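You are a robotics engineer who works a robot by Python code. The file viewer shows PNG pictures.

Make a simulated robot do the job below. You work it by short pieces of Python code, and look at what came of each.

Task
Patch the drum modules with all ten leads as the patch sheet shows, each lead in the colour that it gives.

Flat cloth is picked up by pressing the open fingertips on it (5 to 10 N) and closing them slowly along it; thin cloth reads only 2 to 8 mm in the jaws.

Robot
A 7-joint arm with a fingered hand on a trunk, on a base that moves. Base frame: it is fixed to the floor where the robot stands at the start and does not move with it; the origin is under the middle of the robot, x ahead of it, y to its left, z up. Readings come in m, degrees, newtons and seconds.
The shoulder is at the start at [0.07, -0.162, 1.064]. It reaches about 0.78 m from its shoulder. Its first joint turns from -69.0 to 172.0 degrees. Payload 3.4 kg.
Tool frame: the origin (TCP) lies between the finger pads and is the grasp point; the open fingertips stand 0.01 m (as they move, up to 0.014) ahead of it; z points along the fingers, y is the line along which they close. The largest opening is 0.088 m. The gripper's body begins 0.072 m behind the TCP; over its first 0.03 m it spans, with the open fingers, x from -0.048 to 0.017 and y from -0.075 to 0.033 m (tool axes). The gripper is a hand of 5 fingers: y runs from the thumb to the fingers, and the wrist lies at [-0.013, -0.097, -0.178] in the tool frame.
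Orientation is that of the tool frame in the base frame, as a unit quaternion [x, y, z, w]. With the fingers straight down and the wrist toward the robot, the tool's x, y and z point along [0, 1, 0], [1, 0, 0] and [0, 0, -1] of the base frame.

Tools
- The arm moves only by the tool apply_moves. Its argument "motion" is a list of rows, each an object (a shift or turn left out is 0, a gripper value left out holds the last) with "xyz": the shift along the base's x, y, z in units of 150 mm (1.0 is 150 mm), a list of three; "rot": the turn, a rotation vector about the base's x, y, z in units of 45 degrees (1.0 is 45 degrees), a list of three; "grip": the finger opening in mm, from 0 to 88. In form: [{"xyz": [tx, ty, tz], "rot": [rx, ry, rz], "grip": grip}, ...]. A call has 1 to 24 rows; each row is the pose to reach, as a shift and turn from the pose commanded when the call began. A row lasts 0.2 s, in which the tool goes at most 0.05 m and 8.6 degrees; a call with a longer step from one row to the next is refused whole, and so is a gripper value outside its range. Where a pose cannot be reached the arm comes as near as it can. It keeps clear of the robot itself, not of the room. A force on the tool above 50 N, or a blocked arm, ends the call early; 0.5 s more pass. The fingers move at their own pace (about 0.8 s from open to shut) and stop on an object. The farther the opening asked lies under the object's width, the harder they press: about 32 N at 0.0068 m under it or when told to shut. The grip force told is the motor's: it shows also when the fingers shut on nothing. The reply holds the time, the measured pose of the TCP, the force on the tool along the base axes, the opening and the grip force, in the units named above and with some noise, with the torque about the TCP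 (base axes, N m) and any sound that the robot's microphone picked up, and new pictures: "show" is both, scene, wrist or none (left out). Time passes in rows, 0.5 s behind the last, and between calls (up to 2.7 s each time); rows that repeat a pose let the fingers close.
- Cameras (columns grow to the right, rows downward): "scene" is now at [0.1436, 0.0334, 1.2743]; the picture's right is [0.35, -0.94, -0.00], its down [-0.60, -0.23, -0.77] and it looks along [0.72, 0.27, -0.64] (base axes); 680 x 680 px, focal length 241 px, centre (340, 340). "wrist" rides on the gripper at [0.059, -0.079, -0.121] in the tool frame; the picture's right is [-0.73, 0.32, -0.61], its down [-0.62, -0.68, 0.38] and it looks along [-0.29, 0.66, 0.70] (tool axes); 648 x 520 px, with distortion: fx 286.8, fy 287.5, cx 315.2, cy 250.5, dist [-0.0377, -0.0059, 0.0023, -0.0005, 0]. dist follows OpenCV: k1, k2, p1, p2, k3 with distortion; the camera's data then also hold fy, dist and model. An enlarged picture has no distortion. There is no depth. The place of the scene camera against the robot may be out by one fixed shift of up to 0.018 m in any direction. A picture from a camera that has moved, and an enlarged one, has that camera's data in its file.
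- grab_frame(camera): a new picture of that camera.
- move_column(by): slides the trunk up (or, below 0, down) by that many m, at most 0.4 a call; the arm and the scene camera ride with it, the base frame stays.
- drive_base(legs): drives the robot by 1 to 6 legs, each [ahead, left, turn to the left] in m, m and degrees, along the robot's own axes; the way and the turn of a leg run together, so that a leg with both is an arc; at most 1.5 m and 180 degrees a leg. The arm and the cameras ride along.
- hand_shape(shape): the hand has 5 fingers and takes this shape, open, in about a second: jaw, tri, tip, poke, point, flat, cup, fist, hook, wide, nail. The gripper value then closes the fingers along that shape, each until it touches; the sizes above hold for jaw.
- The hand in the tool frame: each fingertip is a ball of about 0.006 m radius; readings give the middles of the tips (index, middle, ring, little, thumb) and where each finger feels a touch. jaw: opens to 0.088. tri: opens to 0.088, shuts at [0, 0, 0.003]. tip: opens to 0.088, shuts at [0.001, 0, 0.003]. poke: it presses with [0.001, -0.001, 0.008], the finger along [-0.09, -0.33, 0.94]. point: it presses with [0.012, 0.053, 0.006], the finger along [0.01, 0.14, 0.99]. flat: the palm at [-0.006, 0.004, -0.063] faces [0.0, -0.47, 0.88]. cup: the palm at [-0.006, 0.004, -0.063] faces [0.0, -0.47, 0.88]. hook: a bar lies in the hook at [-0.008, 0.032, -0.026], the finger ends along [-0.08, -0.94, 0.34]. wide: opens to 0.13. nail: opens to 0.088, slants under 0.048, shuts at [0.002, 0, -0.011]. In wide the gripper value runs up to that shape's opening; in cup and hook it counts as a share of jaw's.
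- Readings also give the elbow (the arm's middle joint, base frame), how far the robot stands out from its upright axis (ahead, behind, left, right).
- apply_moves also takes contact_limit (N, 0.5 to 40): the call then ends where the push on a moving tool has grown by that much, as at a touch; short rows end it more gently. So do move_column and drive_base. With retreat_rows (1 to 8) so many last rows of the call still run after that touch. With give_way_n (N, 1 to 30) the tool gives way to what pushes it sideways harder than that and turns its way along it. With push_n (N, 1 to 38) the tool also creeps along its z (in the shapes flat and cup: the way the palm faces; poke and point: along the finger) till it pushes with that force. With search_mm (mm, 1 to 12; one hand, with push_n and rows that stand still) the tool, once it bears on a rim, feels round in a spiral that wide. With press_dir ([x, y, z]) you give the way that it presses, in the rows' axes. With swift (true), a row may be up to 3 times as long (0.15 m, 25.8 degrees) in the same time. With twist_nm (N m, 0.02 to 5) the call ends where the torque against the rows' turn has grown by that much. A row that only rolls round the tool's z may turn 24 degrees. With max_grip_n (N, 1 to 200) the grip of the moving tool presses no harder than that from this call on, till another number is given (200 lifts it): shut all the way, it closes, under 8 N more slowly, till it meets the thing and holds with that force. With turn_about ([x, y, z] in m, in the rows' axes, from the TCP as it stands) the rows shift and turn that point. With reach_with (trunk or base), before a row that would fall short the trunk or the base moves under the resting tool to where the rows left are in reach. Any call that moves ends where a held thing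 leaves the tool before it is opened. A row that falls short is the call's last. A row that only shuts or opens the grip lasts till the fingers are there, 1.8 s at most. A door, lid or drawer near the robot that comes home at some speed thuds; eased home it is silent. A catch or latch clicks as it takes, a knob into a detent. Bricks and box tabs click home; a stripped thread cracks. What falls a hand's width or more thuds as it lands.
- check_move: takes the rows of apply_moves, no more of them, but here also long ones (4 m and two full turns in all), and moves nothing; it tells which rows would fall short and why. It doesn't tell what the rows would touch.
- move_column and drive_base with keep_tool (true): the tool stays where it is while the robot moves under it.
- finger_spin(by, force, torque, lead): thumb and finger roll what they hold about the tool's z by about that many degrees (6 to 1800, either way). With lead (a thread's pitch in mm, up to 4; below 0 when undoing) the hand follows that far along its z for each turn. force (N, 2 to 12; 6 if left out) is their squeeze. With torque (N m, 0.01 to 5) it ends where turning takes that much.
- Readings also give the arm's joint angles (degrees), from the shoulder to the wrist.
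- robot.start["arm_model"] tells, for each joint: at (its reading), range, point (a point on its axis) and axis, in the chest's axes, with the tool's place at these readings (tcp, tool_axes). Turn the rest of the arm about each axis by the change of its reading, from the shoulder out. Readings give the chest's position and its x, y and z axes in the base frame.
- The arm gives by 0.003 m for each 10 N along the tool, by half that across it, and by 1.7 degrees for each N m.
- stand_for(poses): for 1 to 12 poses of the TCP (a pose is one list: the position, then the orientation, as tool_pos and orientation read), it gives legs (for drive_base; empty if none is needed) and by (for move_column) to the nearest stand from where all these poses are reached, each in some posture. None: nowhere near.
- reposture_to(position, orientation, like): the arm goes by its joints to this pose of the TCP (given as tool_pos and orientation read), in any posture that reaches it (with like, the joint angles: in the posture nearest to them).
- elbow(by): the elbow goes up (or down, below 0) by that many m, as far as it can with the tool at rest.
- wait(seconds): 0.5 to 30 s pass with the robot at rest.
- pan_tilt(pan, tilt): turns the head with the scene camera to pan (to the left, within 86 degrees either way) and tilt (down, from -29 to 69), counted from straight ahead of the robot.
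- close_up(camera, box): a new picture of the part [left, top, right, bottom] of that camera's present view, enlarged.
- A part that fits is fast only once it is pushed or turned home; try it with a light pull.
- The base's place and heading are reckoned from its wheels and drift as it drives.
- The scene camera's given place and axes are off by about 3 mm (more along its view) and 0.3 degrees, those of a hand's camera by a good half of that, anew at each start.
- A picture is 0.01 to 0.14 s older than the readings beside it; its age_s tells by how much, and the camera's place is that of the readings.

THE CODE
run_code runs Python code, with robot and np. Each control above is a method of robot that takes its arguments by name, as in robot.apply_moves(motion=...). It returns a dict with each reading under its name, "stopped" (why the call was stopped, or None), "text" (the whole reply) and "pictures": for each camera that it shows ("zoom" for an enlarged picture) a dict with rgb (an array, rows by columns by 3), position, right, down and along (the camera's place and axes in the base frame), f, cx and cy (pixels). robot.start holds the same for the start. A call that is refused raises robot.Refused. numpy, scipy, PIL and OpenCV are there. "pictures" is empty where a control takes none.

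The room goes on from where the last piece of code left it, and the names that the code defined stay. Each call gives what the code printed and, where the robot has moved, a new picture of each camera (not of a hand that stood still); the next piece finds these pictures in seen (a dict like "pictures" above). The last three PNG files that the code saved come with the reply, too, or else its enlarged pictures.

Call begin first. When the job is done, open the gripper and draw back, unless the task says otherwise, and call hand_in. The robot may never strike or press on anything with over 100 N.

Request:
begin()

```text
The code runs in /workdir/runs/start0.
clock: 0.0
tool_pos: [0.5452, -0.052, 1.0263]
orientation: [0.707, 0.707, -0.001, 0.0]
force: [0.2, 0.9, -0.1]
wrist_torque: [0.01, -0.01, 0.0]
grip_width: 0.0876
grasp_force: 0.0
shape: jaw
fingertips: [[0.0052, 0.0491, 0.0026], [-0.0082, 0.05, 0.0027], [-0.0226, 0.0504, 0.0005], [-0.0356, 0.0481, -0.0159], [-0.0001, -0.0499, 0.0019]]
joint angles: [113.7, 30.7, -94.5, 99.1, 76.7, -80.8, 69.9]
elbow: [0.3274, -0.2935, 1.1751]
trunk travel left (down, up): [-0.55, 0.39]
robot x, y, heading: [0.0016, -0.0001, -0.2]
stands out: [0.61, 0.261, 0.261, 0.359]
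chest position: [0.0017, -0.0021, 1.0651]
chest axes: [[1.0, 0.0, -0.001], [0.0, 1.0, 0.0013], [0.001, -0.0013, 1.0]]
head pan, tilt: [20.8, 40.0]
at 0 s; pictures: scene, wrist
```

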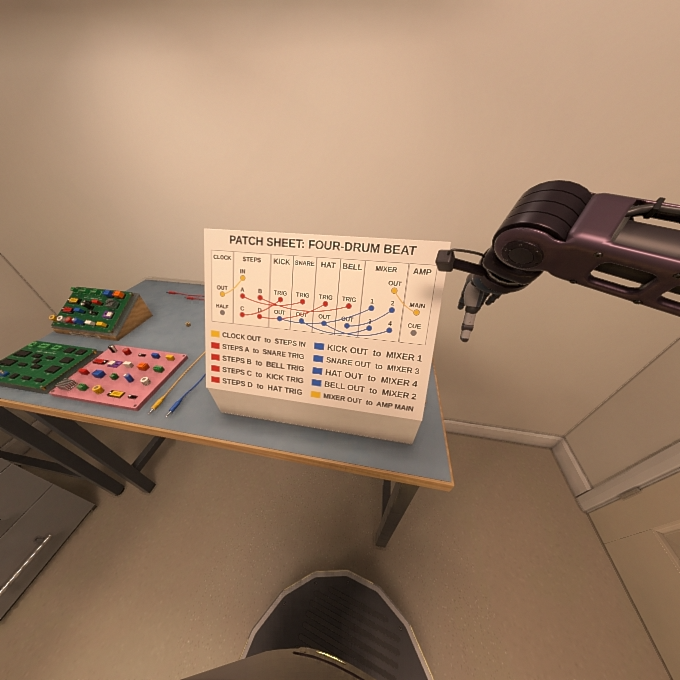

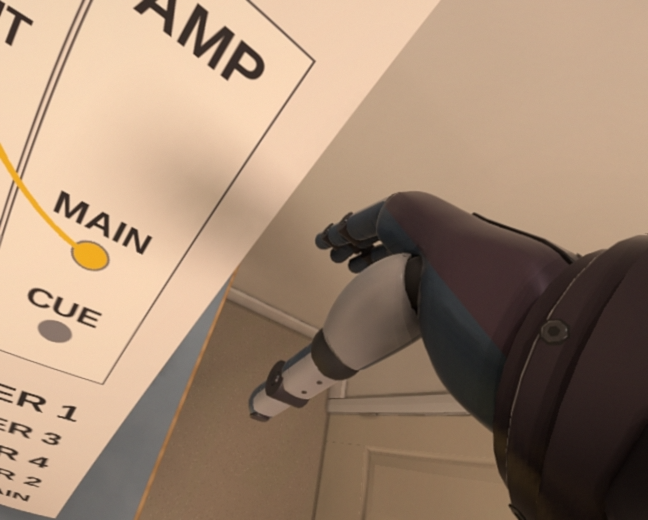

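```python
import numpy as np, cv2
from PIL import Image
print({k:v for k,v in robot.start.items() if k not in('pictures',)})
def save(pic,name):
    Image.fromarray(np.asarray(pic['rgb']).astype('uint8')).save(name)
r=robot.close_up(camera='scene',box=[195,215,455,430]); save(r['pictures']['zoom'],'a.png')
print({k:v for k,v in r['pictures']['zoom'].items() if k!='rgb'}, r['pictures']['zoom']['rgb'].shape)
r=robot.close_up(camera='scene',box=[0,250,230,450]); save(r['pictures']['zoom'],'b.png')
```

```text
{'stopped': None, 'text': 'clock: 0.0\ntool_pos: [0.5452, -0.052, 1.0263]\norientation: [0.707, 0.707, -0.001, 0.0]\nforce: [0.2, 0.9, -0.1]\nwrist_torque: [0.01, -0.01, 0.0]\ngrip_width: 0.0876\ngrasp_force: 0.0\nshape: jaw\nfingertips: [[0.0052, 0.0491, 0.0026], [-0.0082, 0.05, 0.0027], [-0.0226, 0.0504, 0.0005], [-0.0356, 0.0481, -0.0159], [-0.0001, -0.0499, 0.0019]]\njoint angles: [113.7, 30.7, -94.5, 99.1, 76.7, -80.8, 69.9]\nelbow: [0.3274, -0.2935, 1.1751]\ntrunk travel left (down, up): [-0.55, 0.39]\nrobot x, y, heading: [0.0016, -0.0001, -0.2]\nstands out: [0.61, 0.261, 0.261, 0.359]\nchest position: [0.0017, -0.0021, 1.0651]\nchest axes: [[1.0, 0.0, -0.001], [0.0, 1.0, 0.0013], [0.001, -0.0013, 1.0]]\nhead pan, tilt: [20.8, 40.0]', 'clock': 0.0, 'tool_pos': [0.5452, -0.052, 1.0263], 'orientation': [0.707, 0.707, -0.001, 0.0], 'force': [0.2, 0.9, -0.1], 'wrist_torque': [0.01, -0.01, 0.0], 'grip_width': 0.0876, 'grasp_force': 0.0, 'shape': 'jaw', 'fingertips': [[0.0052, 0.0491, 0.0026], [-0.0082, 0.05, 0.0027], [-0.0226, 0.0504, 0.0005], [-0.0356, 0.0481, -0.0159], [-0.0001, -0.0499, 0.0019]], 'joint angles': [113.7, 30.7, -94.5, 99.1, 76.7, -80.8, 69.9], 'elbow': [0.3274, -0.2935, 1.1751], 'trunk travel left (down, up)': [-0.55, 0.39], 'robot x, y, heading':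 [0.0016, -0.0001, -0.2], 'stands out': [0.61, 0.261, 0.261, 0.359], 'chest position': [0.0017, -0.0021, 1.0651], 'chest axes': [[1.0, 0.0, -0.001], [0.0, 1.0, 0.0013], [0.001, -0.0013, 1.0]], 'head pan, tilt': [20.8, 40.0], 'arm_model': {'at': [113.68, 30.72, -94.53, 99.07, 76.75, -80.8, 69.89], 'range': [[-66.0, 170.0], [-23.0, 147.0], [-147.0, 147.0], [2.0, 144.0], [-164.0, 164.0], [-81.0, 81.0], [-172.0, 172.0]], 'point': [[0.069, -0.0938, 0.0002], [0.069, -0.1603, 0.0003], [0.1419, -0.2076, 0.0324], [0.3263, -0.2935, 0.1111], [0.3814, -0.2266, 0.1278], [0.4467, -0.0621, 0.1411], [0.4798, -0.0622, 0.0972]], 'axis': [[0.0, -1.0, 0.0013], [0.4025, -0.0012, -0.9154], [0.787, -0.5103, 0.3467], [-0.3643, 0.0691, 0.9287], [0.3676, 0.9269, 0.0752], [0.7494, -0.3432, 0.5663], [0.6024, -0.0017, -0.7982]], 'slides': [False, False, False, False, False, False, False], 'tcp': [0.5437, -0.0498, -0.0367], 'tool_axes': [[0.0005, 1.0, -0.0018], [1.0, -0.0005, 0.0008], [0.0008, -0.0018, -1.0]]}}
{'position': array([0.1436, 0.0334, 1.2743]), 'right': array([ 0.3546, -0.935 , -0.0015]), 'down': array([-0.6024, -0.2272, -0.7652]), 'along': array([ 0.7151,  0.2723, -0.6438]), 'f': 629.5, 'cx': 379.2, 'cy': 385.8, 'age_s': 0.024} (680, 680, 3)
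at 0 s; pictures: a.png, b.png
```

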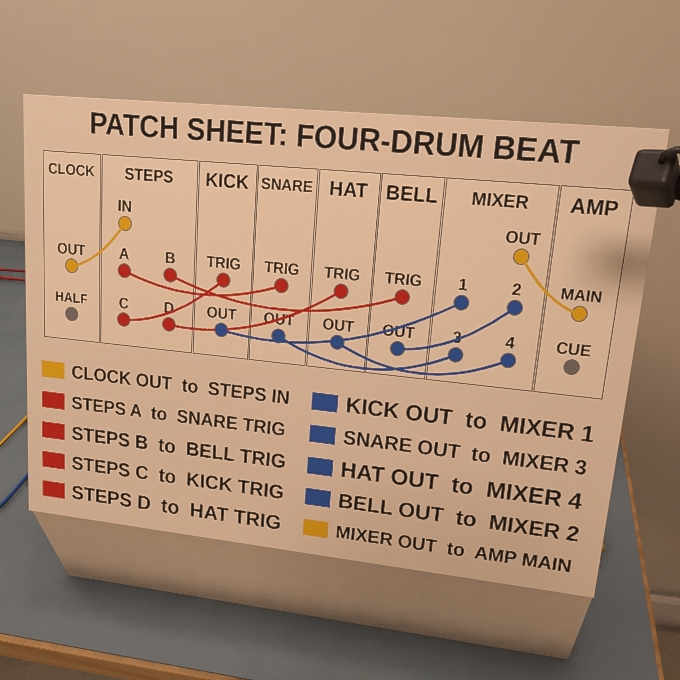

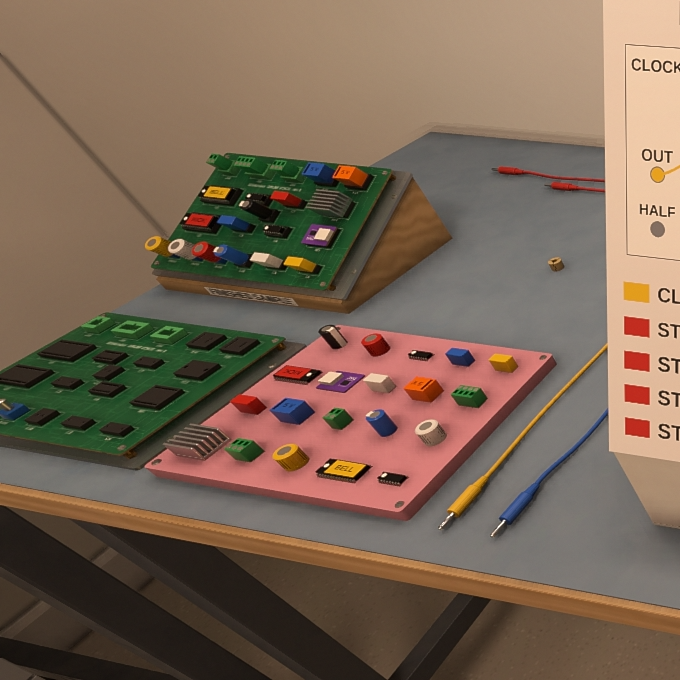

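```python
r=robot.move_column(by=0.35); print(r['text'])
ims=[]
for p in (75,20,-50):
    r=robot.pan_tilt(pan=p,tilt=40); save(r['pictures']['scene'],f'p{p}.png')
    print({k:v for k,v in r['pictures']['scene'].items() if k!='rgb'})
```

```text
clock: 4.8
tool_pos: [0.5456, -0.0532, 1.3754]
orientation: [0.707, 0.707, 0.0, 0.0]
force: [0.0, -0.1, -0.4]
wrist_torque: [0.02, -0.01, -0.02]
grip_width: 0.0876
grasp_force: 0.1
shape: jaw
fingertips: [[0.0052, 0.0491, 0.0026], [-0.0082, 0.05, 0.0027], [-0.0226, 0.0504, 0.0005], [-0.0356, 0.0481, -0.0159], [-0.0001, -0.0499, 0.0019]]
joint angles: [113.8, 30.6, -94.4, 98.9, 77.0, -80.9, 69.8]
elbow: [0.3289, -0.2954, 1.5242]
trunk travel left (down, up): [-0.9, 0.04]
robot x, y, heading: [0.0016, -0.0001, -0.2]
stands out: [0.61, 0.261, 0.261, 0.359]
chest position: [0.0015, -0.0019, 1.4119]
chest axes: [[1.0, 0.0, -0.001], [0.0, 1.0, 0.0013], [0.001, -0.0013, 1.0]]
head pan, tilt: [20.8, 40.0]
{'position': array([0.077 , 0.0934, 1.6224]), 'right': array([ 0.9661, -0.258 , -0.0012]), 'down': array([-0.1667, -0.6207, -0.7661]), 'along': array([ 0.1969,  0.7404, -0.6427]), 'f': 240.7, 'cx': 340.0, 'cy': 340.0, 'age_s': 0.027}
{'position': array([0.1444, 0.0318, 1.6222]), 'right': array([ 0.3422, -0.9396, -0.0015]), 'down': array([-0.6053, -0.2192, -0.7653]), 'along': array([ 0.7187,  0.2628, -0.6437]), 'f': 240.7, 'cx': 340.0, 'cy': 340.0, 'age_s': 0.037}
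{'position': array([ 0.1152, -0.0778,  1.6221]), 'right': array([-7.652e-01, -6.438e-01, -1.000e-04]), 'down': array([-0.4149,  0.4933, -0.7646]), 'along': array([ 0.4923, -0.585 , -0.6446]), 'f': 240.7, 'cx': 340.0, 'cy': 340.0, 'age_s': 0.017}
at 10 s; pictures: scene, wrist, p75.png, p20.png, p-50.png
```

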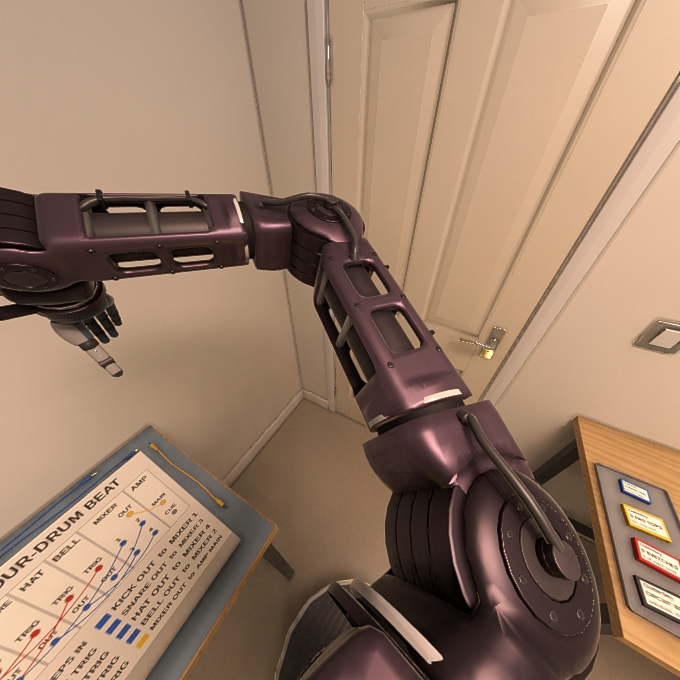

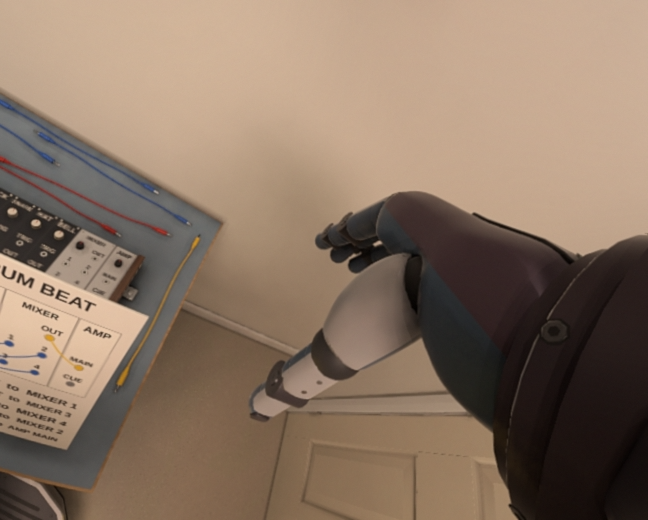

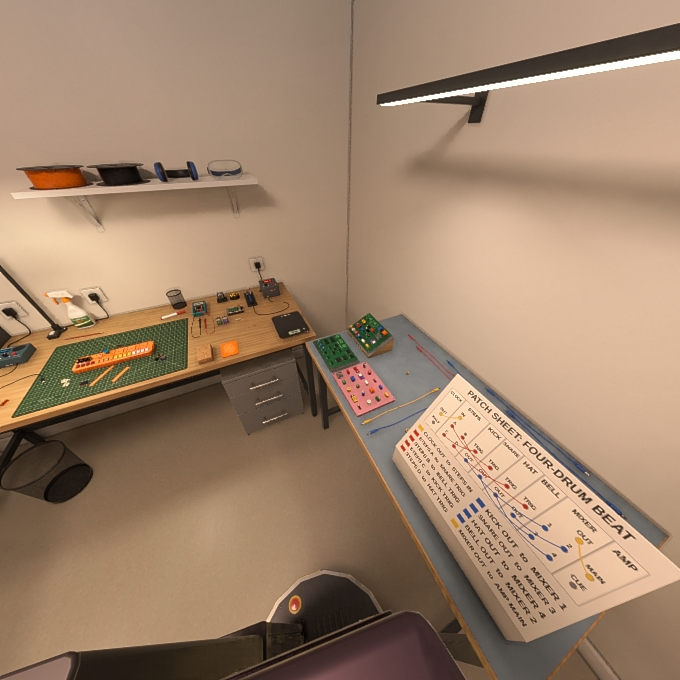

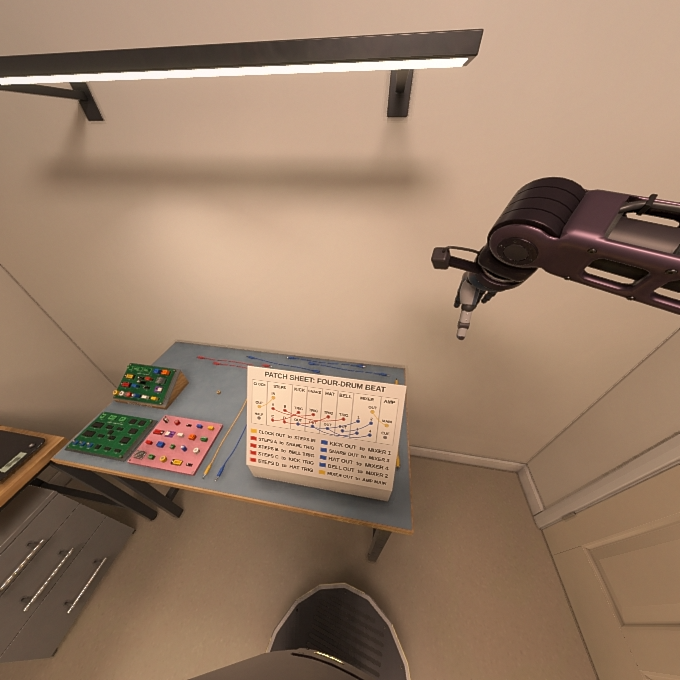

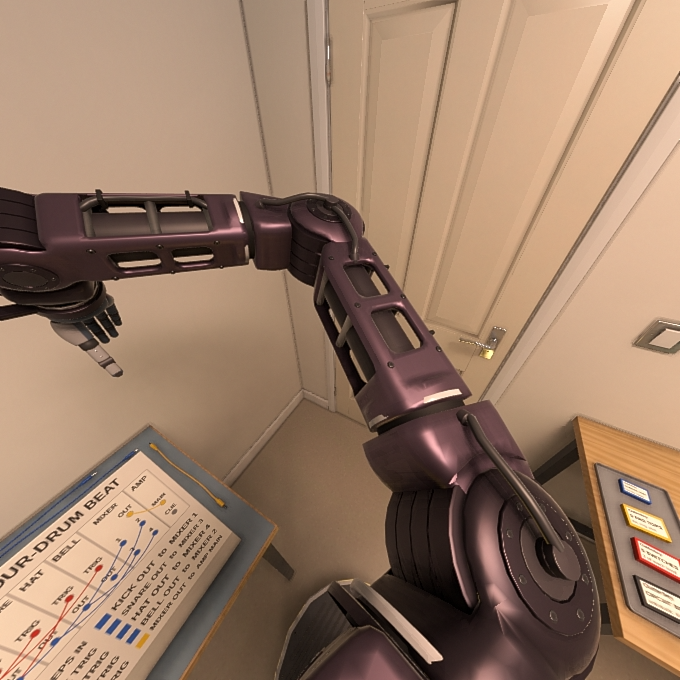

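```python
from scipy.spatial.transform import Rotation as Rot
np.set_printoptions(precision=4,suppress=True,linewidth=160)
def ray(pic,u,v):
    f=pic.get('f',pic.get('fx')); fy=pic.get('fy',f)
    x=(u-pic['cx'])/f; y=(v-pic['cy'])/fy
    if pic.get('dist') is not None:
        K=np.array([[f,0,pic['cx']],[0,fy,pic['cy']],[0,0,1.]])
        x,y=cv2.undistortPoints(np.array([[[u,v]]],float),K,np.array(pic['dist'],float))[0,0]
    d=np.array(pic['along'])+x*np.array(pic['right'])+y*np.array(pic['down'])
    return np.array(pic['position'],float),d/np.linalg.norm(d)
def onz(pic,u,v,z):
    o,d=ray(pic,u,v); return o+d*(z-o[2])/d[2]
def tri(obs):
    A=np.zeros((3,3));b=np.zeros(3);rs=[]
    for pic,u,v in obs:
        o,d=ray(pic,u,v); M=np.eye(3)-np.outer(d,d);A+=M;b+=M@o;rs.append((o,M))
    p=np.linalg.solve(A,b)
    return p,[float(np.linalg.norm(M@(p-o))) for o,M in rs]
def proj(pic,P):
    P=np.atleast_2d(np.array(P,float))-np.array(pic['position'])
    X=np.stack([P@np.array(pic['right']),P@np.array(pic['down']),P@np.array(pic['along'])],1)
    f=pic.get('f',pic.get('fx')); fy=pic.get('fy',f)
    K=np.array([[f,0,pic['cx']],[0,fy,pic['cy']],[0,0,1.]])
    dist=np.array(pic['dist'],float) if pic.get('dist') is not None else np.zeros(5)
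    return cv2.projectPoints(X,np.zeros(3),np.zeros(3),K,dist)[0][:,0]
s0=robot.start['pictures']['scene']
r=robot.pan_tilt(pan=20,tilt=40); s1=r['pictures']['scene']
print({k:v for k,v in seen['wrist'].items() if k!='rgb'})
for n,a,b in [('table FR',(454,485),(413,530)),('table BL',(146,278),(177,341)),('sheet TL',(204,229),(247,366)),('sheet TR',(450,242),(406,385)),('sheet BL',(206,388),(247,464)),('sheet BR',(421,420),(392,486)),('stand BR',(412,444),(387,501)),('stand BL',(221,413),(254,477)),('yplug',(150,412),(204,478)),('nut',(188,324),(219,391))]:
    print(n,tri([(s0,*a),(s1,*b)]))
r=robot.close_up(camera='wrist',box=[0,90,250,400]); save(r['pictures']['zoom'],'a.png')
```

```text
{'position': array([0.4659, 0.0059, 1.4968]), 'right': array([ 0.3241, -0.7267,  0.6057]), 'down': array([-0.6823, -0.623 , -0.3824]), 'along': array([ 0.6552, -0.2894, -0.6978]), 'f': 286.8, 'cx': 315.2, 'cy': 250.5, 'fy': 287.5, 'dist': array([-0.0377, -0.0059,  0.0023, -0.0005,  0.    ]), 'model': 'radial', 'age_s': 0.027}
table FR (array([ 0.3742, -0.1003,  0.7867]), [0.0022013033162343286, 0.0022013033162342527])
table BL (array([0.7517, 1.1611, 0.811 ]), [0.00022271532009905597, 0.00022271532009891313])
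sheet TL (array([0.4843, 0.424 , 1.1494]), [0.0009366653112292393, 0.0009366653112292484])
sheet TR (array([0.5645, 0.0104, 1.1495]), [0.0004307076490694771, 0.0004307076490694968])
sheet BL (array([0.3374, 0.3955, 0.8884]), [0.0011080485335185836, 0.0011080485335186099])
sheet BR (array([ 0.4376, -0.0197,  0.8581]), [0.0015220617318771744, 0.0015220617318772217])
stand BR (array([ 0.4131, -0.0163,  0.8063]), [0.0010127992465799919, 0.0010127992465799956])
stand BL (array([0.3355, 0.3915, 0.8036]), [0.00021184510953589964, 0.00021184510953588704])
yplug (array([0.2777, 0.5309, 0.8144]), [0.0005301855410806543, 0.0005301855410806808])
nut (array([0.5703, 0.7366, 0.7997]), [0.0010436145428007388, 0.0010436145428006816])
at 12 s; pictures: scene, wrist, a.png
```

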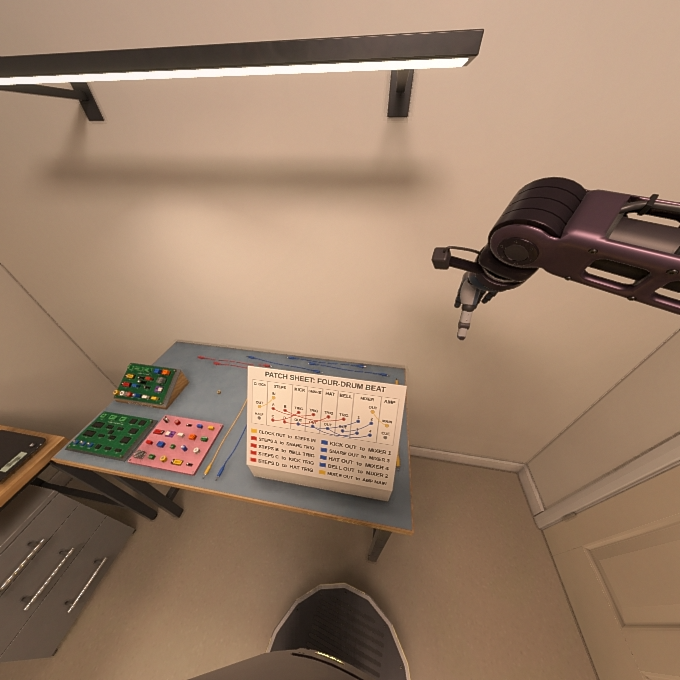

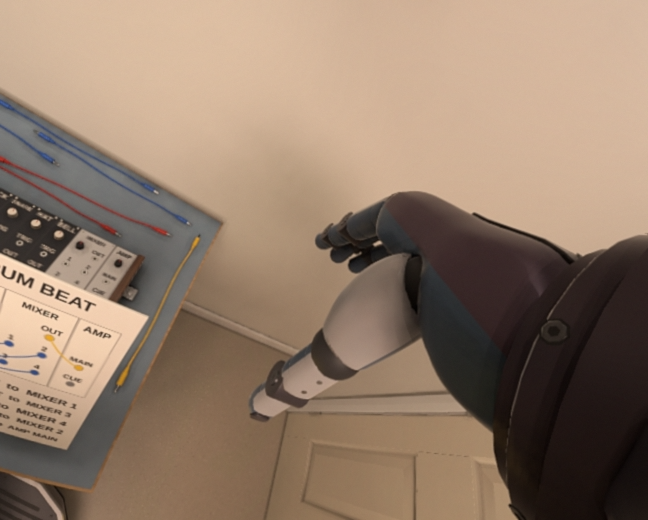

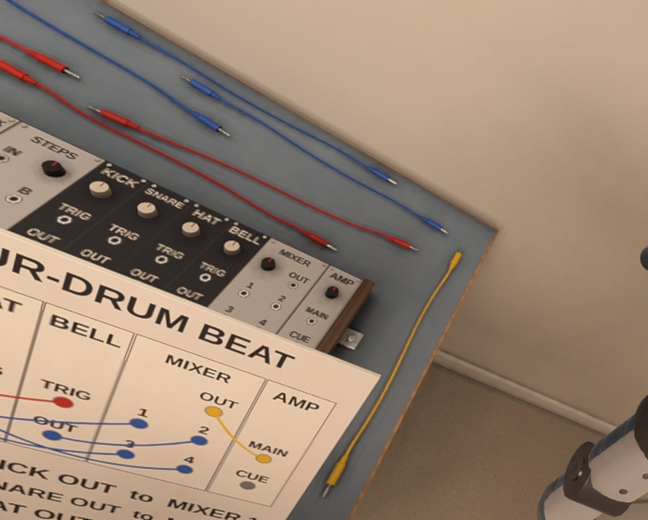

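```python
ST={}
def upd(r):
    if 'tool_pos' in r:
        ST['r']=r; ST['p']=np.array(r['tool_pos']); ST['R']=Rot.from_quat(r['orientation'])
    return r
def brief(r):
    print('t',r['clock'],'pos',r['tool_pos'],'q',r['orientation'],'F',r['force'],'T',r['wrist_torque'],'grip',r['grip_width'],r['grasp_force'],'stop',r['stopped'],'J',r['joint angles'])
    known=('clock','tool_pos','orientation','force','wrist_torque','grip_width','grasp_force','shape','fingertips','joint angles','elbow','trunk travel','robot x','stands out','chest','head pan')
    ex=[l for l in r['text'].split('\n') if not l.startswith(known)]
    if ex: print('  EXTRA',ex)
def rows_to(p,R,p0=None,R0=None,step=0.03,astep=6,grip=None,minrows=1):
    p0=ST['p'] if p0 is None else p0; R0=ST['R'] if R0 is None else R0
    d=np.array(p)-p0; rv=(R*R0.inv()).as_rotvec(degrees=True)
    n=max(minrows,int(np.ceil(max(np.linalg.norm(d)/step,np.linalg.norm(rv)/astep))))
    rows=[]
    for i in range(1,n+1):
        row={'xyz':(d*i/n/0.15).tolist(),'rot':(rv*i/n/45).tolist()}
        if grip is not None: row['grip']=grip
        rows.append(row)
    return rows
def chk(p,R):
    rows=rows_to(p,R,step=0.1,astep=15)
    r=robot.check_move(motion=rows[:24]); print(r['text'])
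    return r
CAMP=np.array([0.059,-0.079,-0.121])
w=seen['wrist']; upd(r if 'tool_pos' in r else robot.wait(seconds=0.5))
CAMR=ST['R'].inv().as_matrix()@np.stack([w['right'],w['down'],w['along']],1)
CAMP=ST['R'].inv().apply(w['position']-ST['p'])
print(CAMR,CAMP)
wr0=w
for n,uv,z in [('mixknob',(82,246),.87),('tableBR',(224,220),.8),('tableFR',(93,490),.8),('yp1',(197,237),.8),('yp2',(118,390),.8),('case BR',(144,257),.86),('bracket',(131,293),.8)]:
    print(n,onz(w,*uv,z))
print('lamp',tri([(s1,481,31)]) if 0 else '')
print(robot.check_move(motion=[{'xyz':[0,1,0]}]))
```

```text
[[-0.7269 -0.6228 -0.2894]
 [ 0.3239 -0.6825  0.6551]
 [-0.6056  0.3824  0.6979]] [ 0.0582 -0.0795 -0.1206]
mixknob [0.6733 0.1783 0.87  ]
tableBR [0.9776 0.0133 0.8   ]
tableFR [ 0.3676 -0.1033  0.8   ]
yp1 [0.8801 0.037  0.8   ]
yp2 [ 0.5116 -0.0394  0.8   ]
case BR [0.7295 0.0869 0.86  ]
bracket [0.6729 0.0616 0.8   ]
lamp 
{'stopped': None, 'text': 'every row is in reach\nfingertips at the last pose, as now bent (base frame): [[0.594, 0.104, 1.374], [0.595, 0.09, 1.373], [0.595, 0.076, 1.376], [0.593, 0.063, 1.392], [0.495, 0.099, 1.376]]', 'every row is in reach': '', 'fingertips at the last pose, as now bent (base frame)': [[0.594, 0.104, 1.374], [0.595, 0.09, 1.373], [0.595, 0.076, 1.376], [0.593, 0.063, 1.392], [0.495, 0.099, 1.376]], 'pictures': {}}
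at 12 s; pictures: scene, wrist
```

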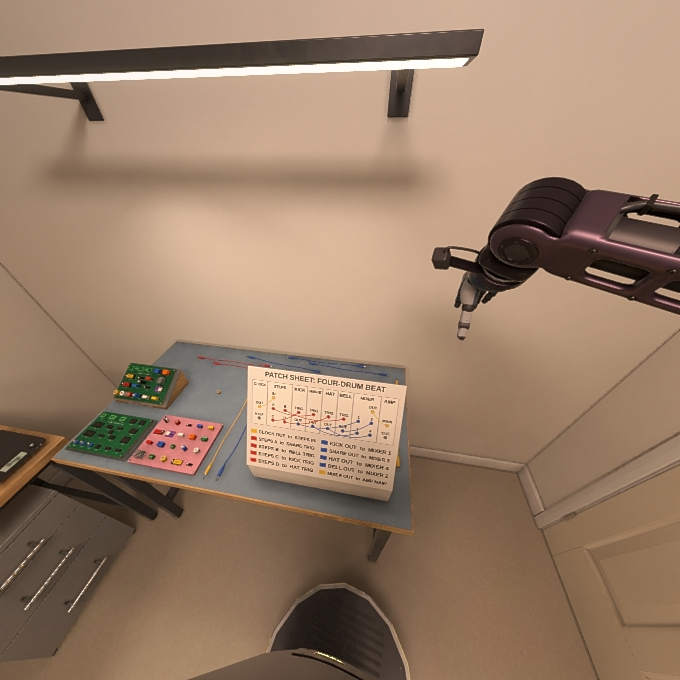

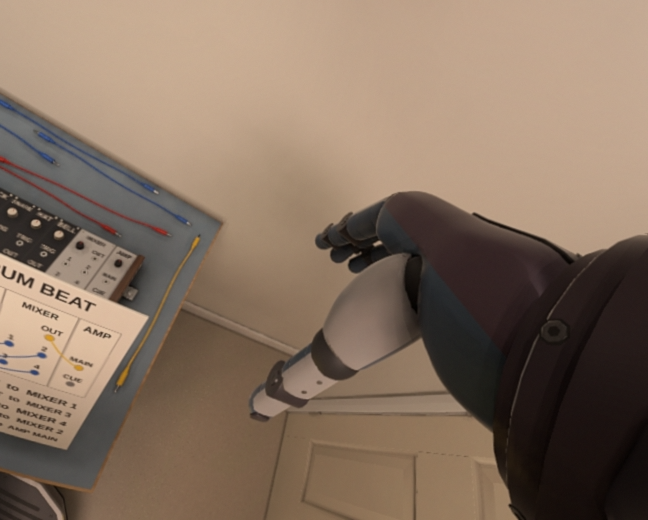

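```python
for n,uv,z in [('skirt1',(412,458),0),('skirt2',(518,473),0),('doorcorner',(540,528),0),('leg',(372,562),0),('tBL',(177,341),.8),('tBR',(407,367),.8),('tFR',(413,530),.8),('tFL',(52,461),.8)]:
    print(n,onz(s1,*uv,z))
# lamp: bracket foot on wall
A=onz(s1,412,458,0);B=onz(s1,518,473,0); n=np.cross(B-A,[0,0,1]);n/=np.linalg.norm(n)
o,d=ray(s1,398,110); print('bracket',o+d*((A-o)@n)/(d@n),n)
def camR(along,right):
    a=np.array(along,float);a/=np.linalg.norm(a); r_=np.array(right,float); r_-=a*(r_@a); r_/=np.linalg.norm(r_); dn=np.cross(a,r_)
    return Rot.from_matrix(np.stack([r_,dn,a],1)@CAMR.T)
R1=Rot.from_rotvec([0,0,10],degrees=True)*Rot.from_rotvec([0,20,0],degrees=True)*ST['R']
for R_ in (ST['R'],R1):
    print(R_.as_matrix()@CAMR)
    chk([0.62,0.15,1.35],R_)
```

```text
skirt1 [ 0.9794 -0.1671 -0.    ]
skirt2 [ 1.1139 -0.8073  0.    ]
doorcorner [ 0.8379 -0.8667  0.    ]
leg [ 0.3923 -0.045   0.    ]
tBL [0.7601 1.1763 0.8   ]
tBR [0.985  0.0066 0.8   ]
tFR [ 0.3717 -0.0964  0.8   ]
tFL [0.1473 1.0547 0.8   ]
bracket [0.9087 0.1689 1.6706] [-0.9786 -0.2057  0.    ]
[[ 0.3239 -0.6825  0.6551]
 [-0.7269 -0.6228 -0.2894]
 [ 0.6056 -0.3824 -0.6979]]
every row is in reach
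fingertips at the last pose, as now bent (base frame): [[0.668, 0.156, 1.348], [0.669, 0.142, 1.347], [0.669, 0.128, 1.35], [0.667, 0.115, 1.366], [0.569, 0.151, 1.349]]
[[ 0.6299 -0.6523  0.4214]
 [-0.627  -0.7474 -0.2196]
 [ 0.4583 -0.1259 -0.8799]]
would fall short: row 3 (row 3: joint 6 at its end (1 is at the shoulder); short by 0.041 m and 5.0 degrees; no clear posture reaches the last pose from here; it does with the base 0.1 m ahead and 0.0 to the left; it does with the tool turned by [23.0, -17.0, -7.0] degrees about the base axes; with reach_with the robot looks for a place from which the rows are in reach)
fingertips at the last pose, as now bent (base frame): [[0.663, 0.164, 1.332], [0.666, 0.15, 1.33], [0.67, 0.137, 1.333], [0.675, 0.124, 1.349], [0.573, 0.143, 1.366]]
at 12 s; pictures: scene, wrist
```

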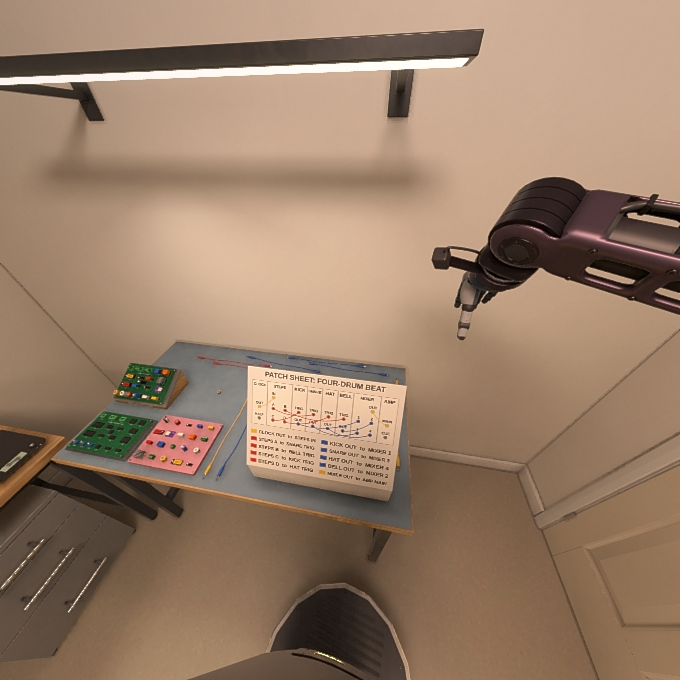

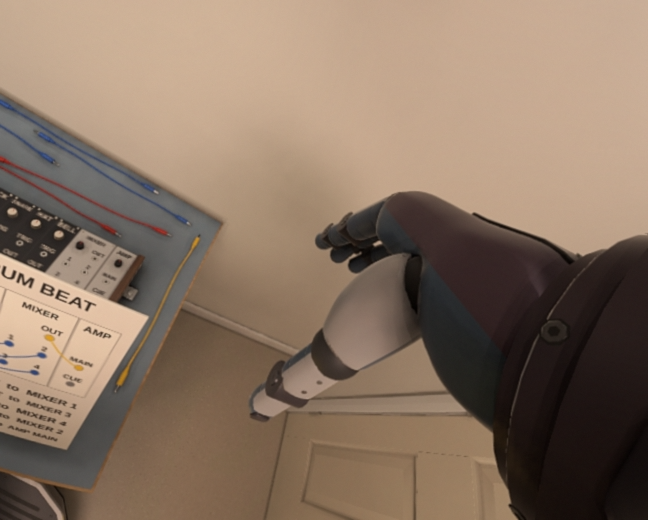

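```python
def go(p,R=None,grip=None,step=0.035,astep=6.5,show='none',verbose=True,**kw):
    R=ST['R'] if R is None else R
    rows=rows_to(p,R,step=step,astep=astep,grip=grip)
    while len(rows)>24:
        r=upd(robot.apply_moves(motion=rows[:24],**kw))
        if r['stopped']: brief(r); return r
        rows=rows_to(p,R,step=step,astep=astep,grip=grip)
    if show!='none': kw['show']=show
    r=upd(robot.apply_moves(motion=rows,**kw))
    if verbose or r['stopped']: brief(r)
    return r
R0=ST['R']
r=go([0.63,0.2,1.33],show='wrist'); w1=r['pictures']['wrist']
r=robot.close_up(camera='wrist',box=[0,100,330,420]); z1=r['pictures']['zoom']; save(z1,'a.png')
```

```text
t 15.0 pos [0.6221, 0.1779, 1.3335] q [0.707, 0.707, 0.001, -0.002] F [-0.3, 1.2, 0.1] T [-0.02, -0.01, 0.0] grip 0.0876 0.0 stop None J [103.1, -22.7, -92.1, 27.2, 73.2, -73.8, 52.8]
  EXTRA ['out of reach, approached as far as the arm can: row 8 (row 8: joint 2 at its end (1 is at the shoulder); short by 0.024 m and 0.0 degrees)', "joints allow a turn about the tool's z of: [0.0, -50.0]"]
at 15 s; pictures: scene, wrist, a.png
```

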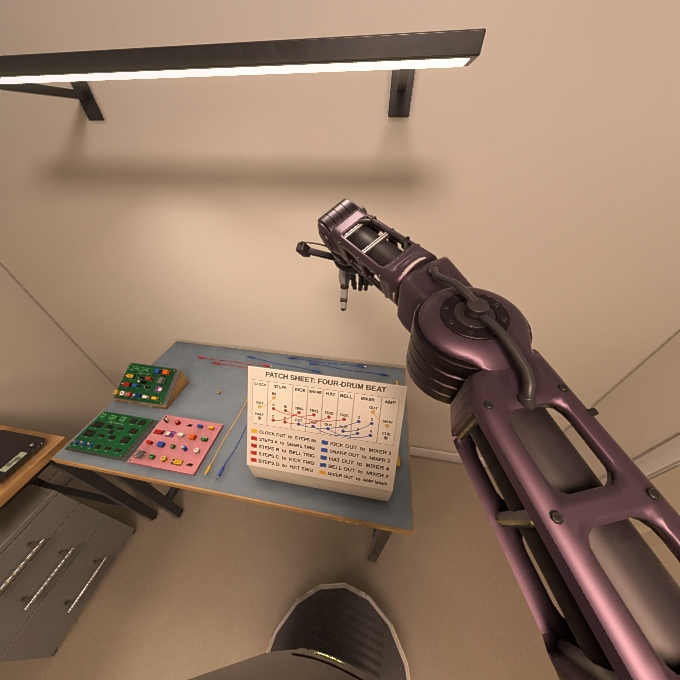

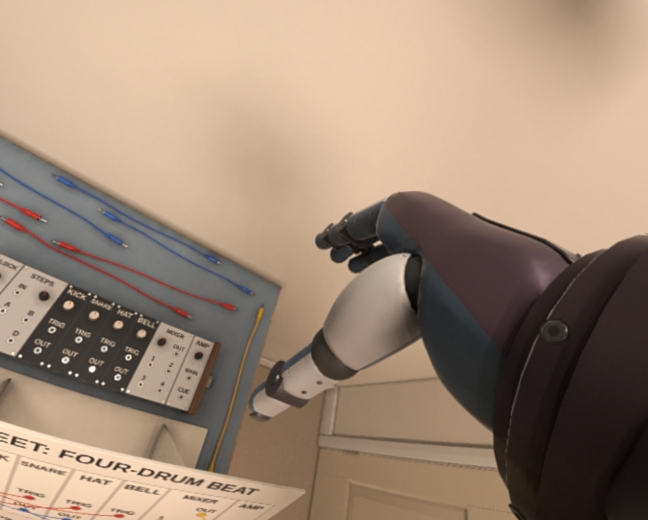

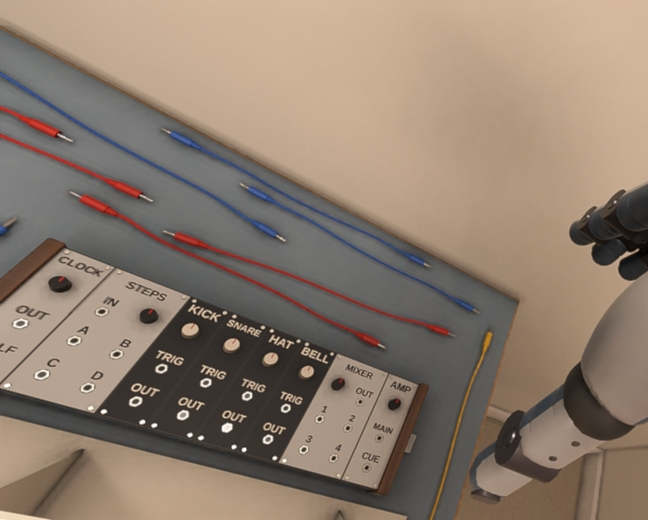

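```python
AM=robot.start['arm_model']
Q0=np.array(AM['at']);JR=np.array(AM['range']);JP=np.array(AM['point']);JA=np.array(AM['axis']);JA/=np.linalg.norm(JA,axis=1)[:,None]
TCP0=np.array(AM['tcp']);TR0=Rot.from_matrix(np.array(AM['tool_axes']).T).as_matrix()
def rod(a,t):
    K=np.array([[0,-a[2],a[1]],[a[2],0,-a[0]],[-a[1],a[0],0]]);return np.eye(3)+np.sin(t)*K+(1-np.cos(t))*K@K
def fk(q):
    R=np.eye(3);t=np.zeros(3);pts=[];axs=[]
    for i in range(7):
        pts.append(R@JP[i]+t);axs.append(R@JA[i])
        Ri=rod(JA[i],np.radians(q[i]-Q0[i])); t=R@(JP[i]-Ri@JP[i])+t; R=R@Ri
    return R@TCP0+t,R@TR0,np.array(pts),np.array(axs)
r=ST['r']
p,R,pts,axs=fk(r['joint angles']); C=np.array(r['chest axes']).T
print(C@p+r['chest position'],r['tool_pos'],C@pts[3]+r['chest position'],r['elbow'])
p,R,pts,axs=fk(np.zeros(7)); print(p,R,pts,axs,sep='\n')
# table frame
TO=np.array([0.371,-0.099,0.0]); th=np.radians(10.7)
TU=np.array([np.cos(th),np.sin(th),0]);TV=np.array([-np.sin(th),np.cos(th),0]); TM=np.stack([TU,TV,[0,0,1]],1)
def toT(p): return (np.array(p)-TO)@TM
def frT(p): return TM@np.array(p)+TO
for n,a,b in [('mixknob',(82,246),(162,342)),('ampknob',(118,264),(199,356)),('caseBR',(144,257),(220,344)),('belltrig',(42,262),(130,356)),('tableBR',(224,220),(282,287)),('kicktrig',(-12,226),(55,331)),('MAIN',(103,277),(190,378))]:
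    p,e=tri([(wr0,*a),(w1,*b)]); print(n,toT(p),e)
for p in ([0.4843, 0.424 , 1.1494],[0.5645, 0.0104, 1.1495],[0.4131, -0.0163,  0.8063],[0.3355, 0.3915, 0.8036],[0.1473,1.0547,0.8],[0.7601,1.1763,0.8],[0.985,0.0066,.8],[1.1139,-0.8073,0],[0.8379,-0.8667,0],[0,0,0]): print(toT(p))
```

```text
[0.6204 0.1789 1.3345] [0.6221, 0.1779, 1.3335] [ 0.3378 -0.0156  1.4729] [0.337, -0.0182, 1.471]
[ 0.04   -0.1486 -0.77  ]
[[-0.      0.7992 -0.601 ]
 [ 1.     -0.0007 -0.001 ]
 [-0.0012 -0.601  -0.7992]]
[[ 0.069  -0.0938  0.0002]
 [ 0.069  -0.1603  0.0003]
 [ 0.0691 -0.1604 -0.0924]
 [ 0.0978 -0.1607 -0.3086]
 [ 0.0694 -0.1608 -0.3921]
 [ 0.0695 -0.1611 -0.5696]
 [ 0.0695 -0.1611 -0.6246]]
[[ 0.     -1.      0.0013]
 [-1.     -0.     -0.001 ]
 [ 0.0009 -0.0012 -1.    ]
 [ 0.     -1.      0.0012]
 [ 0.0009 -0.0012 -1.    ]
 [-0.     -1.      0.0012]
 [ 0.0009 -0.0012 -1.    ]]
mixknob [0.3604 0.2229 0.8386] [5.0743485072832974e-05, 5.074348507280904e-05]
ampknob [0.3569 0.1497 0.8458] [0.0017125209599397945, 0.0017125209599398957]
caseBR [0.395  0.1168 0.842 ] [0.000498215346918815, 0.0004982153469188773]
belltrig [0.3172 0.2628 0.8087] [0.007651952465636608, 0.007651952465636483]
tableBR [0.6059 0.0001 0.8114] [0.002356245756476356, 0.0023562457564763636]
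kicktrig [0.3297 0.386  0.7878] [0.0062406744113654485, 0.006240674411365601]
MAIN [0.312  0.1557 0.8717] [0.0009702964006171572, 0.0009702964006169302]
[0.2084 0.4929 1.1494]
[0.2104 0.0716 1.1495]
[0.0567 0.0734 0.8063]
[0.0562 0.4886 0.8036]
[-0.0056  1.1752  0.8   ]
[0.6191 1.1809 0.8   ]
[ 0.6229 -0.0102  0.8   ]
[ 0.5985 -0.8339  0.    ]
[ 0.3162 -0.841   0.    ]
[-0.3462  0.1662  0.    ]
at 15 s; pictures: none, as the robot has not moved
```

```python
r=go([0.48,-0.1,1.36],R0)
r=go([0.40,-0.05,1.28],R0)
P={}
for p,t in ((-84,50),(-45,65),(0,69)):
    r=robot.pan_tilt(pan=p,tilt=t); P[p]=r['pictures']['scene']; save(P[p],f'p{p}.png')
print(r['text'])
```

```text
t 17.4 pos [0.4804, -0.0997, 1.3612] q [0.707, 0.707, -0.001, 0.001] F [0.4, 0.2, 0.8] T [0.02, -0.02, 0.02] grip 0.0876 0.1 stop None J [133.1, 40.5, -116.6, 119.4, 82.6, -68.1, 79.1]
  EXTRA ["joints allow a turn about the tool's z of: [80.0, -110.0]"]
t 19.4 pos [0.4, -0.0503, 1.2807] q [0.707, 0.707, -0.001, 0.001] F [0.0, 0.0, 0.4] T [-0.02, 0.03, -0.03] grip 0.0876 0.1 stop None J [129.3, 29.6, -120.5, 139.0, 68.3, -69.7, 112.6]
  EXTRA ["joints allow a turn about the tool's z of: [120.0, -60.0]"]
clock: 24.6
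tool_pos: [0.3999, -0.0502, 1.2807]
orientation: [0.707, 0.707, -0.001, 0.001]
force: [-0.2, -0.3, 0.5]
wrist_torque: [0.03, 0.0, 0.02]
grip_width: 0.0876
grasp_force: 0.0
shape: jaw
fingertips: [[0.0052, 0.0491, 0.0026], [-0.0082, 0.05, 0.0027], [-0.0226, 0.0504, 0.0005], [-0.0356, 0.0481, -0.0159], [-0.0001, -0.0499, 0.0019]]
joint angles: [129.3, 29.6, -120.5, 139.0, 68.3, -69.7, 112.7]
elbow: [0.2968, -0.2936, 1.5782]
trunk travel left (down, up): [-0.9, 0.04]
robot x, y, heading: [0.0016, -0.0001, -0.2]
stands out: [0.464, 0.261, 0.261, 0.365]
chest position: [0.0012, -0.0029, 1.4124]
chest axes: [[1.0, 0.0, -0.0006], [0.0, 1.0, 0.0013], [0.0006, -0.0013, 1.0]]
head pan, tilt: [0.1, 68.7]
at 25 s; pictures: scene, wrist, p-84.png, p-45.png, p0.png
```

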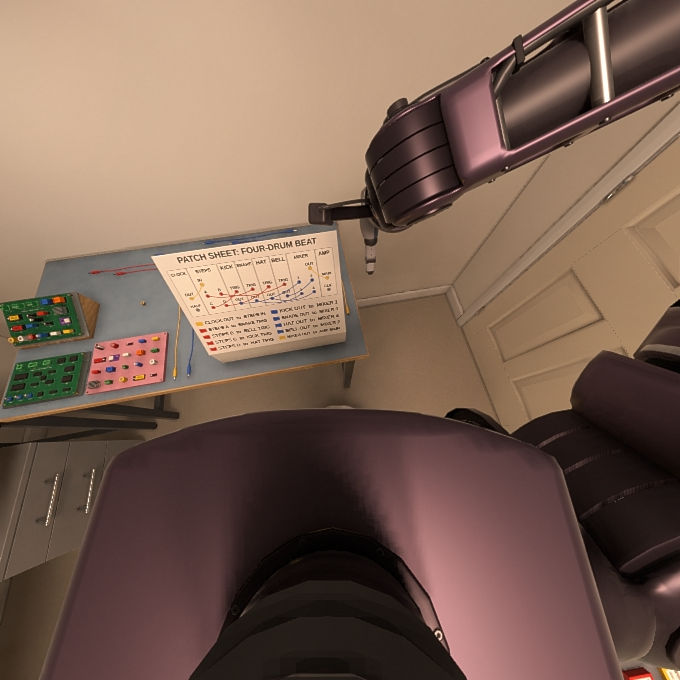

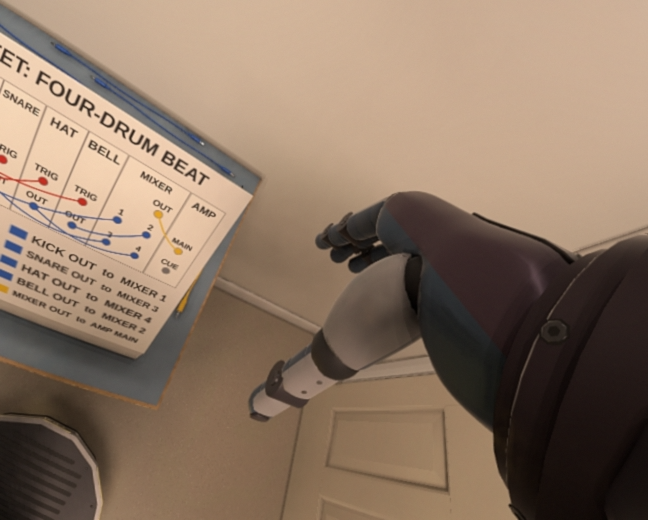

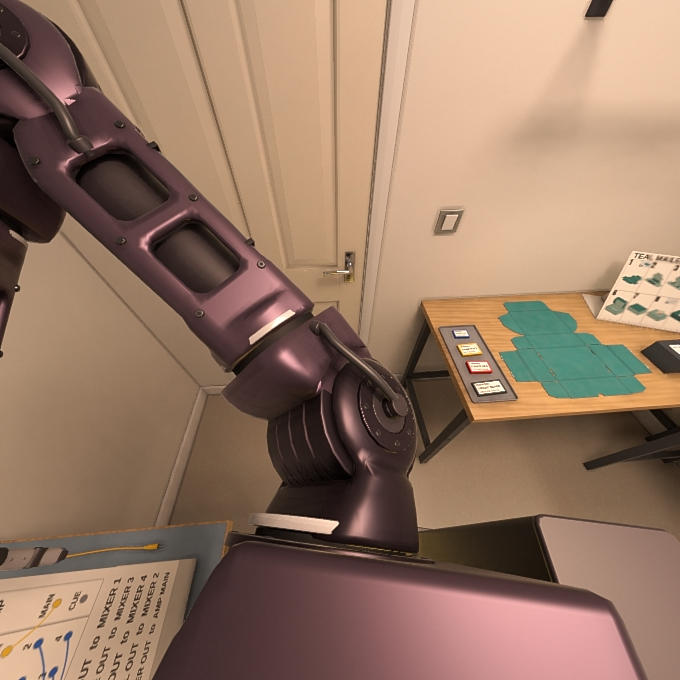

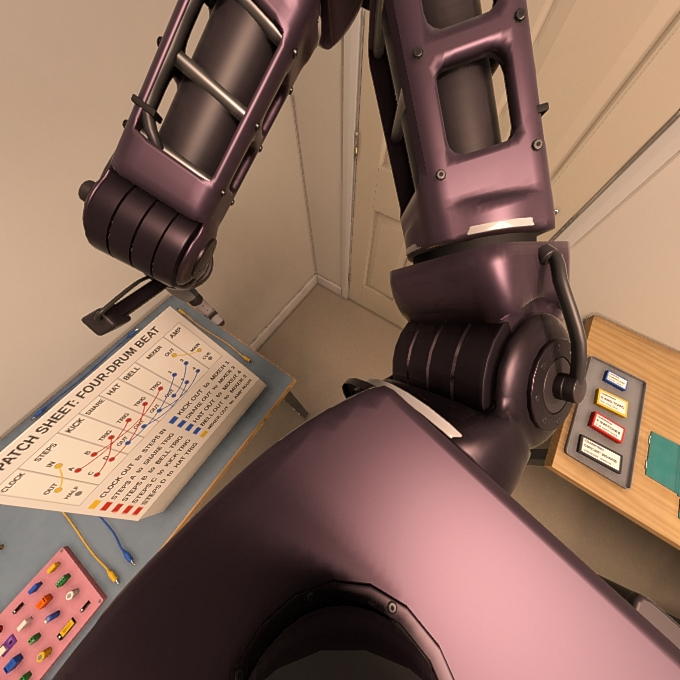

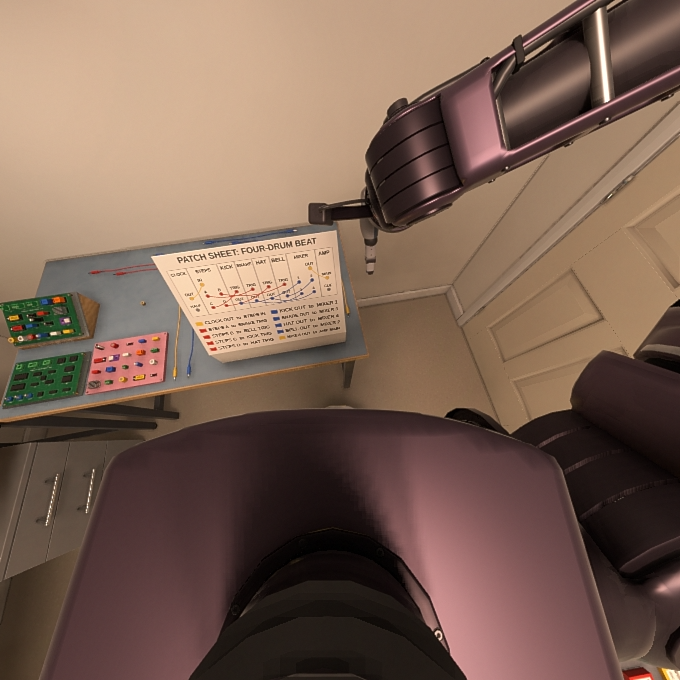

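```python
pp=P[-84]
print('t2 back',[toT(onz(pp,420,300,z)) for z in (.7,.75,.8)])
print('t2 front',[toT(onz(pp,470,418,z)) for z in (.7,.75,.8)])
print('t2 leg',toT(onz(pp,422,462,0)))
print('corner',toT(onz(pp,204,392,0)),'handle',toT(onz(pp,335,272,1.0)))
print('column top corner',onz(pp,538,517,1.45),onz(pp,560,590,1.45))
print('base front',onz(s0,330,570,0.2),onz(s1,330,585,0.2),tri([(s0,330,570),(s1,330,583)]),tri([(s0,243,650),(s1,268,657)]))
from scipy.optimize import least_squares
def ik(p,R,q0,w=0.002,qref=None):
    # p,R in chest frame
    qref=np.array(q0 if qref is None else qref,float)
    def f(q):
        P_,R_,_,_=fk(q)
        return np.r_[(P_-p)*10,Rot.from_matrix(R_@R.T).as_rotvec(),w*np.radians(q-qref)]
    s=least_squares(f,np.clip(q0,JR[:,0]+1e-3,JR[:,1]-1e-3),bounds=(JR[:,0],JR[:,1]))
    e=f(s.x); return s.x,np.linalg.norm(e[:3])/10,np.degrees(np.linalg.norm(e[3:6]))
for q in ([20,10,0,120,0,-30,0],[10,5,-20,130,0,-40,0],[0,10,-30,110,20,0,0]):
    p,R,pts,_=fk(q);print(q,p,R[:,2],pts[3],pts[5])
```

```text
t2 back [array([-0.8427, -0.9478,  0.7   ]), array([-0.813 , -0.8919,  0.75  ]), array([-0.7833, -0.836 ,  0.8   ])]
t2 front [array([-0.8339, -0.2568,  0.7   ]), array([-0.8047, -0.239 ,  0.75  ]), array([-0.7754, -0.2212,  0.8   ])]
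t2 leg [-0.8334 -0.2624  0.    ]
corner [ 0.6271 -0.8527 -0.    ] handle [-0.3533 -0.8197  1.    ]
column top corner [-0.0425 -0.1108  1.45  ] [-0.0412 -0.0837  1.45  ]
base front [0.2411 0.1069 0.2   ] [0.2329 0.1108 0.2   ] (array([0.2399, 0.11  , 0.1982]), [0.0033278304896124135, 0.0033278304896124343]) (array([0.0202, 0.2262, 0.3813]), [0.01199116425482449, 0.01199116425482447])
[20, 10, 0, 120, 0, -30, 0] [ 0.5891 -0.1884 -0.0562] [ 0.9535 -0.1048 -0.2827] [ 0.2001 -0.2143 -0.2756] [ 0.3902 -0.1958 -0.0954]
[10, 5, -20, 130, 0, -40, 0] [ 0.5145 -0.0131 -0.1304] [ 0.8478  0.2191 -0.483 ] [ 0.1493 -0.1779 -0.2988] [ 0.3271 -0.0906 -0.1265]
[0, 10, -30, 110, 20, 0, 0] [ 0.4738  0.0597 -0.2416] [ 0.7149  0.595  -0.3673] [ 0.094  -0.2003 -0.3063] [ 0.3149 -0.0638 -0.267 ]
at 25 s; pictures: none, as the robot has not moved
```

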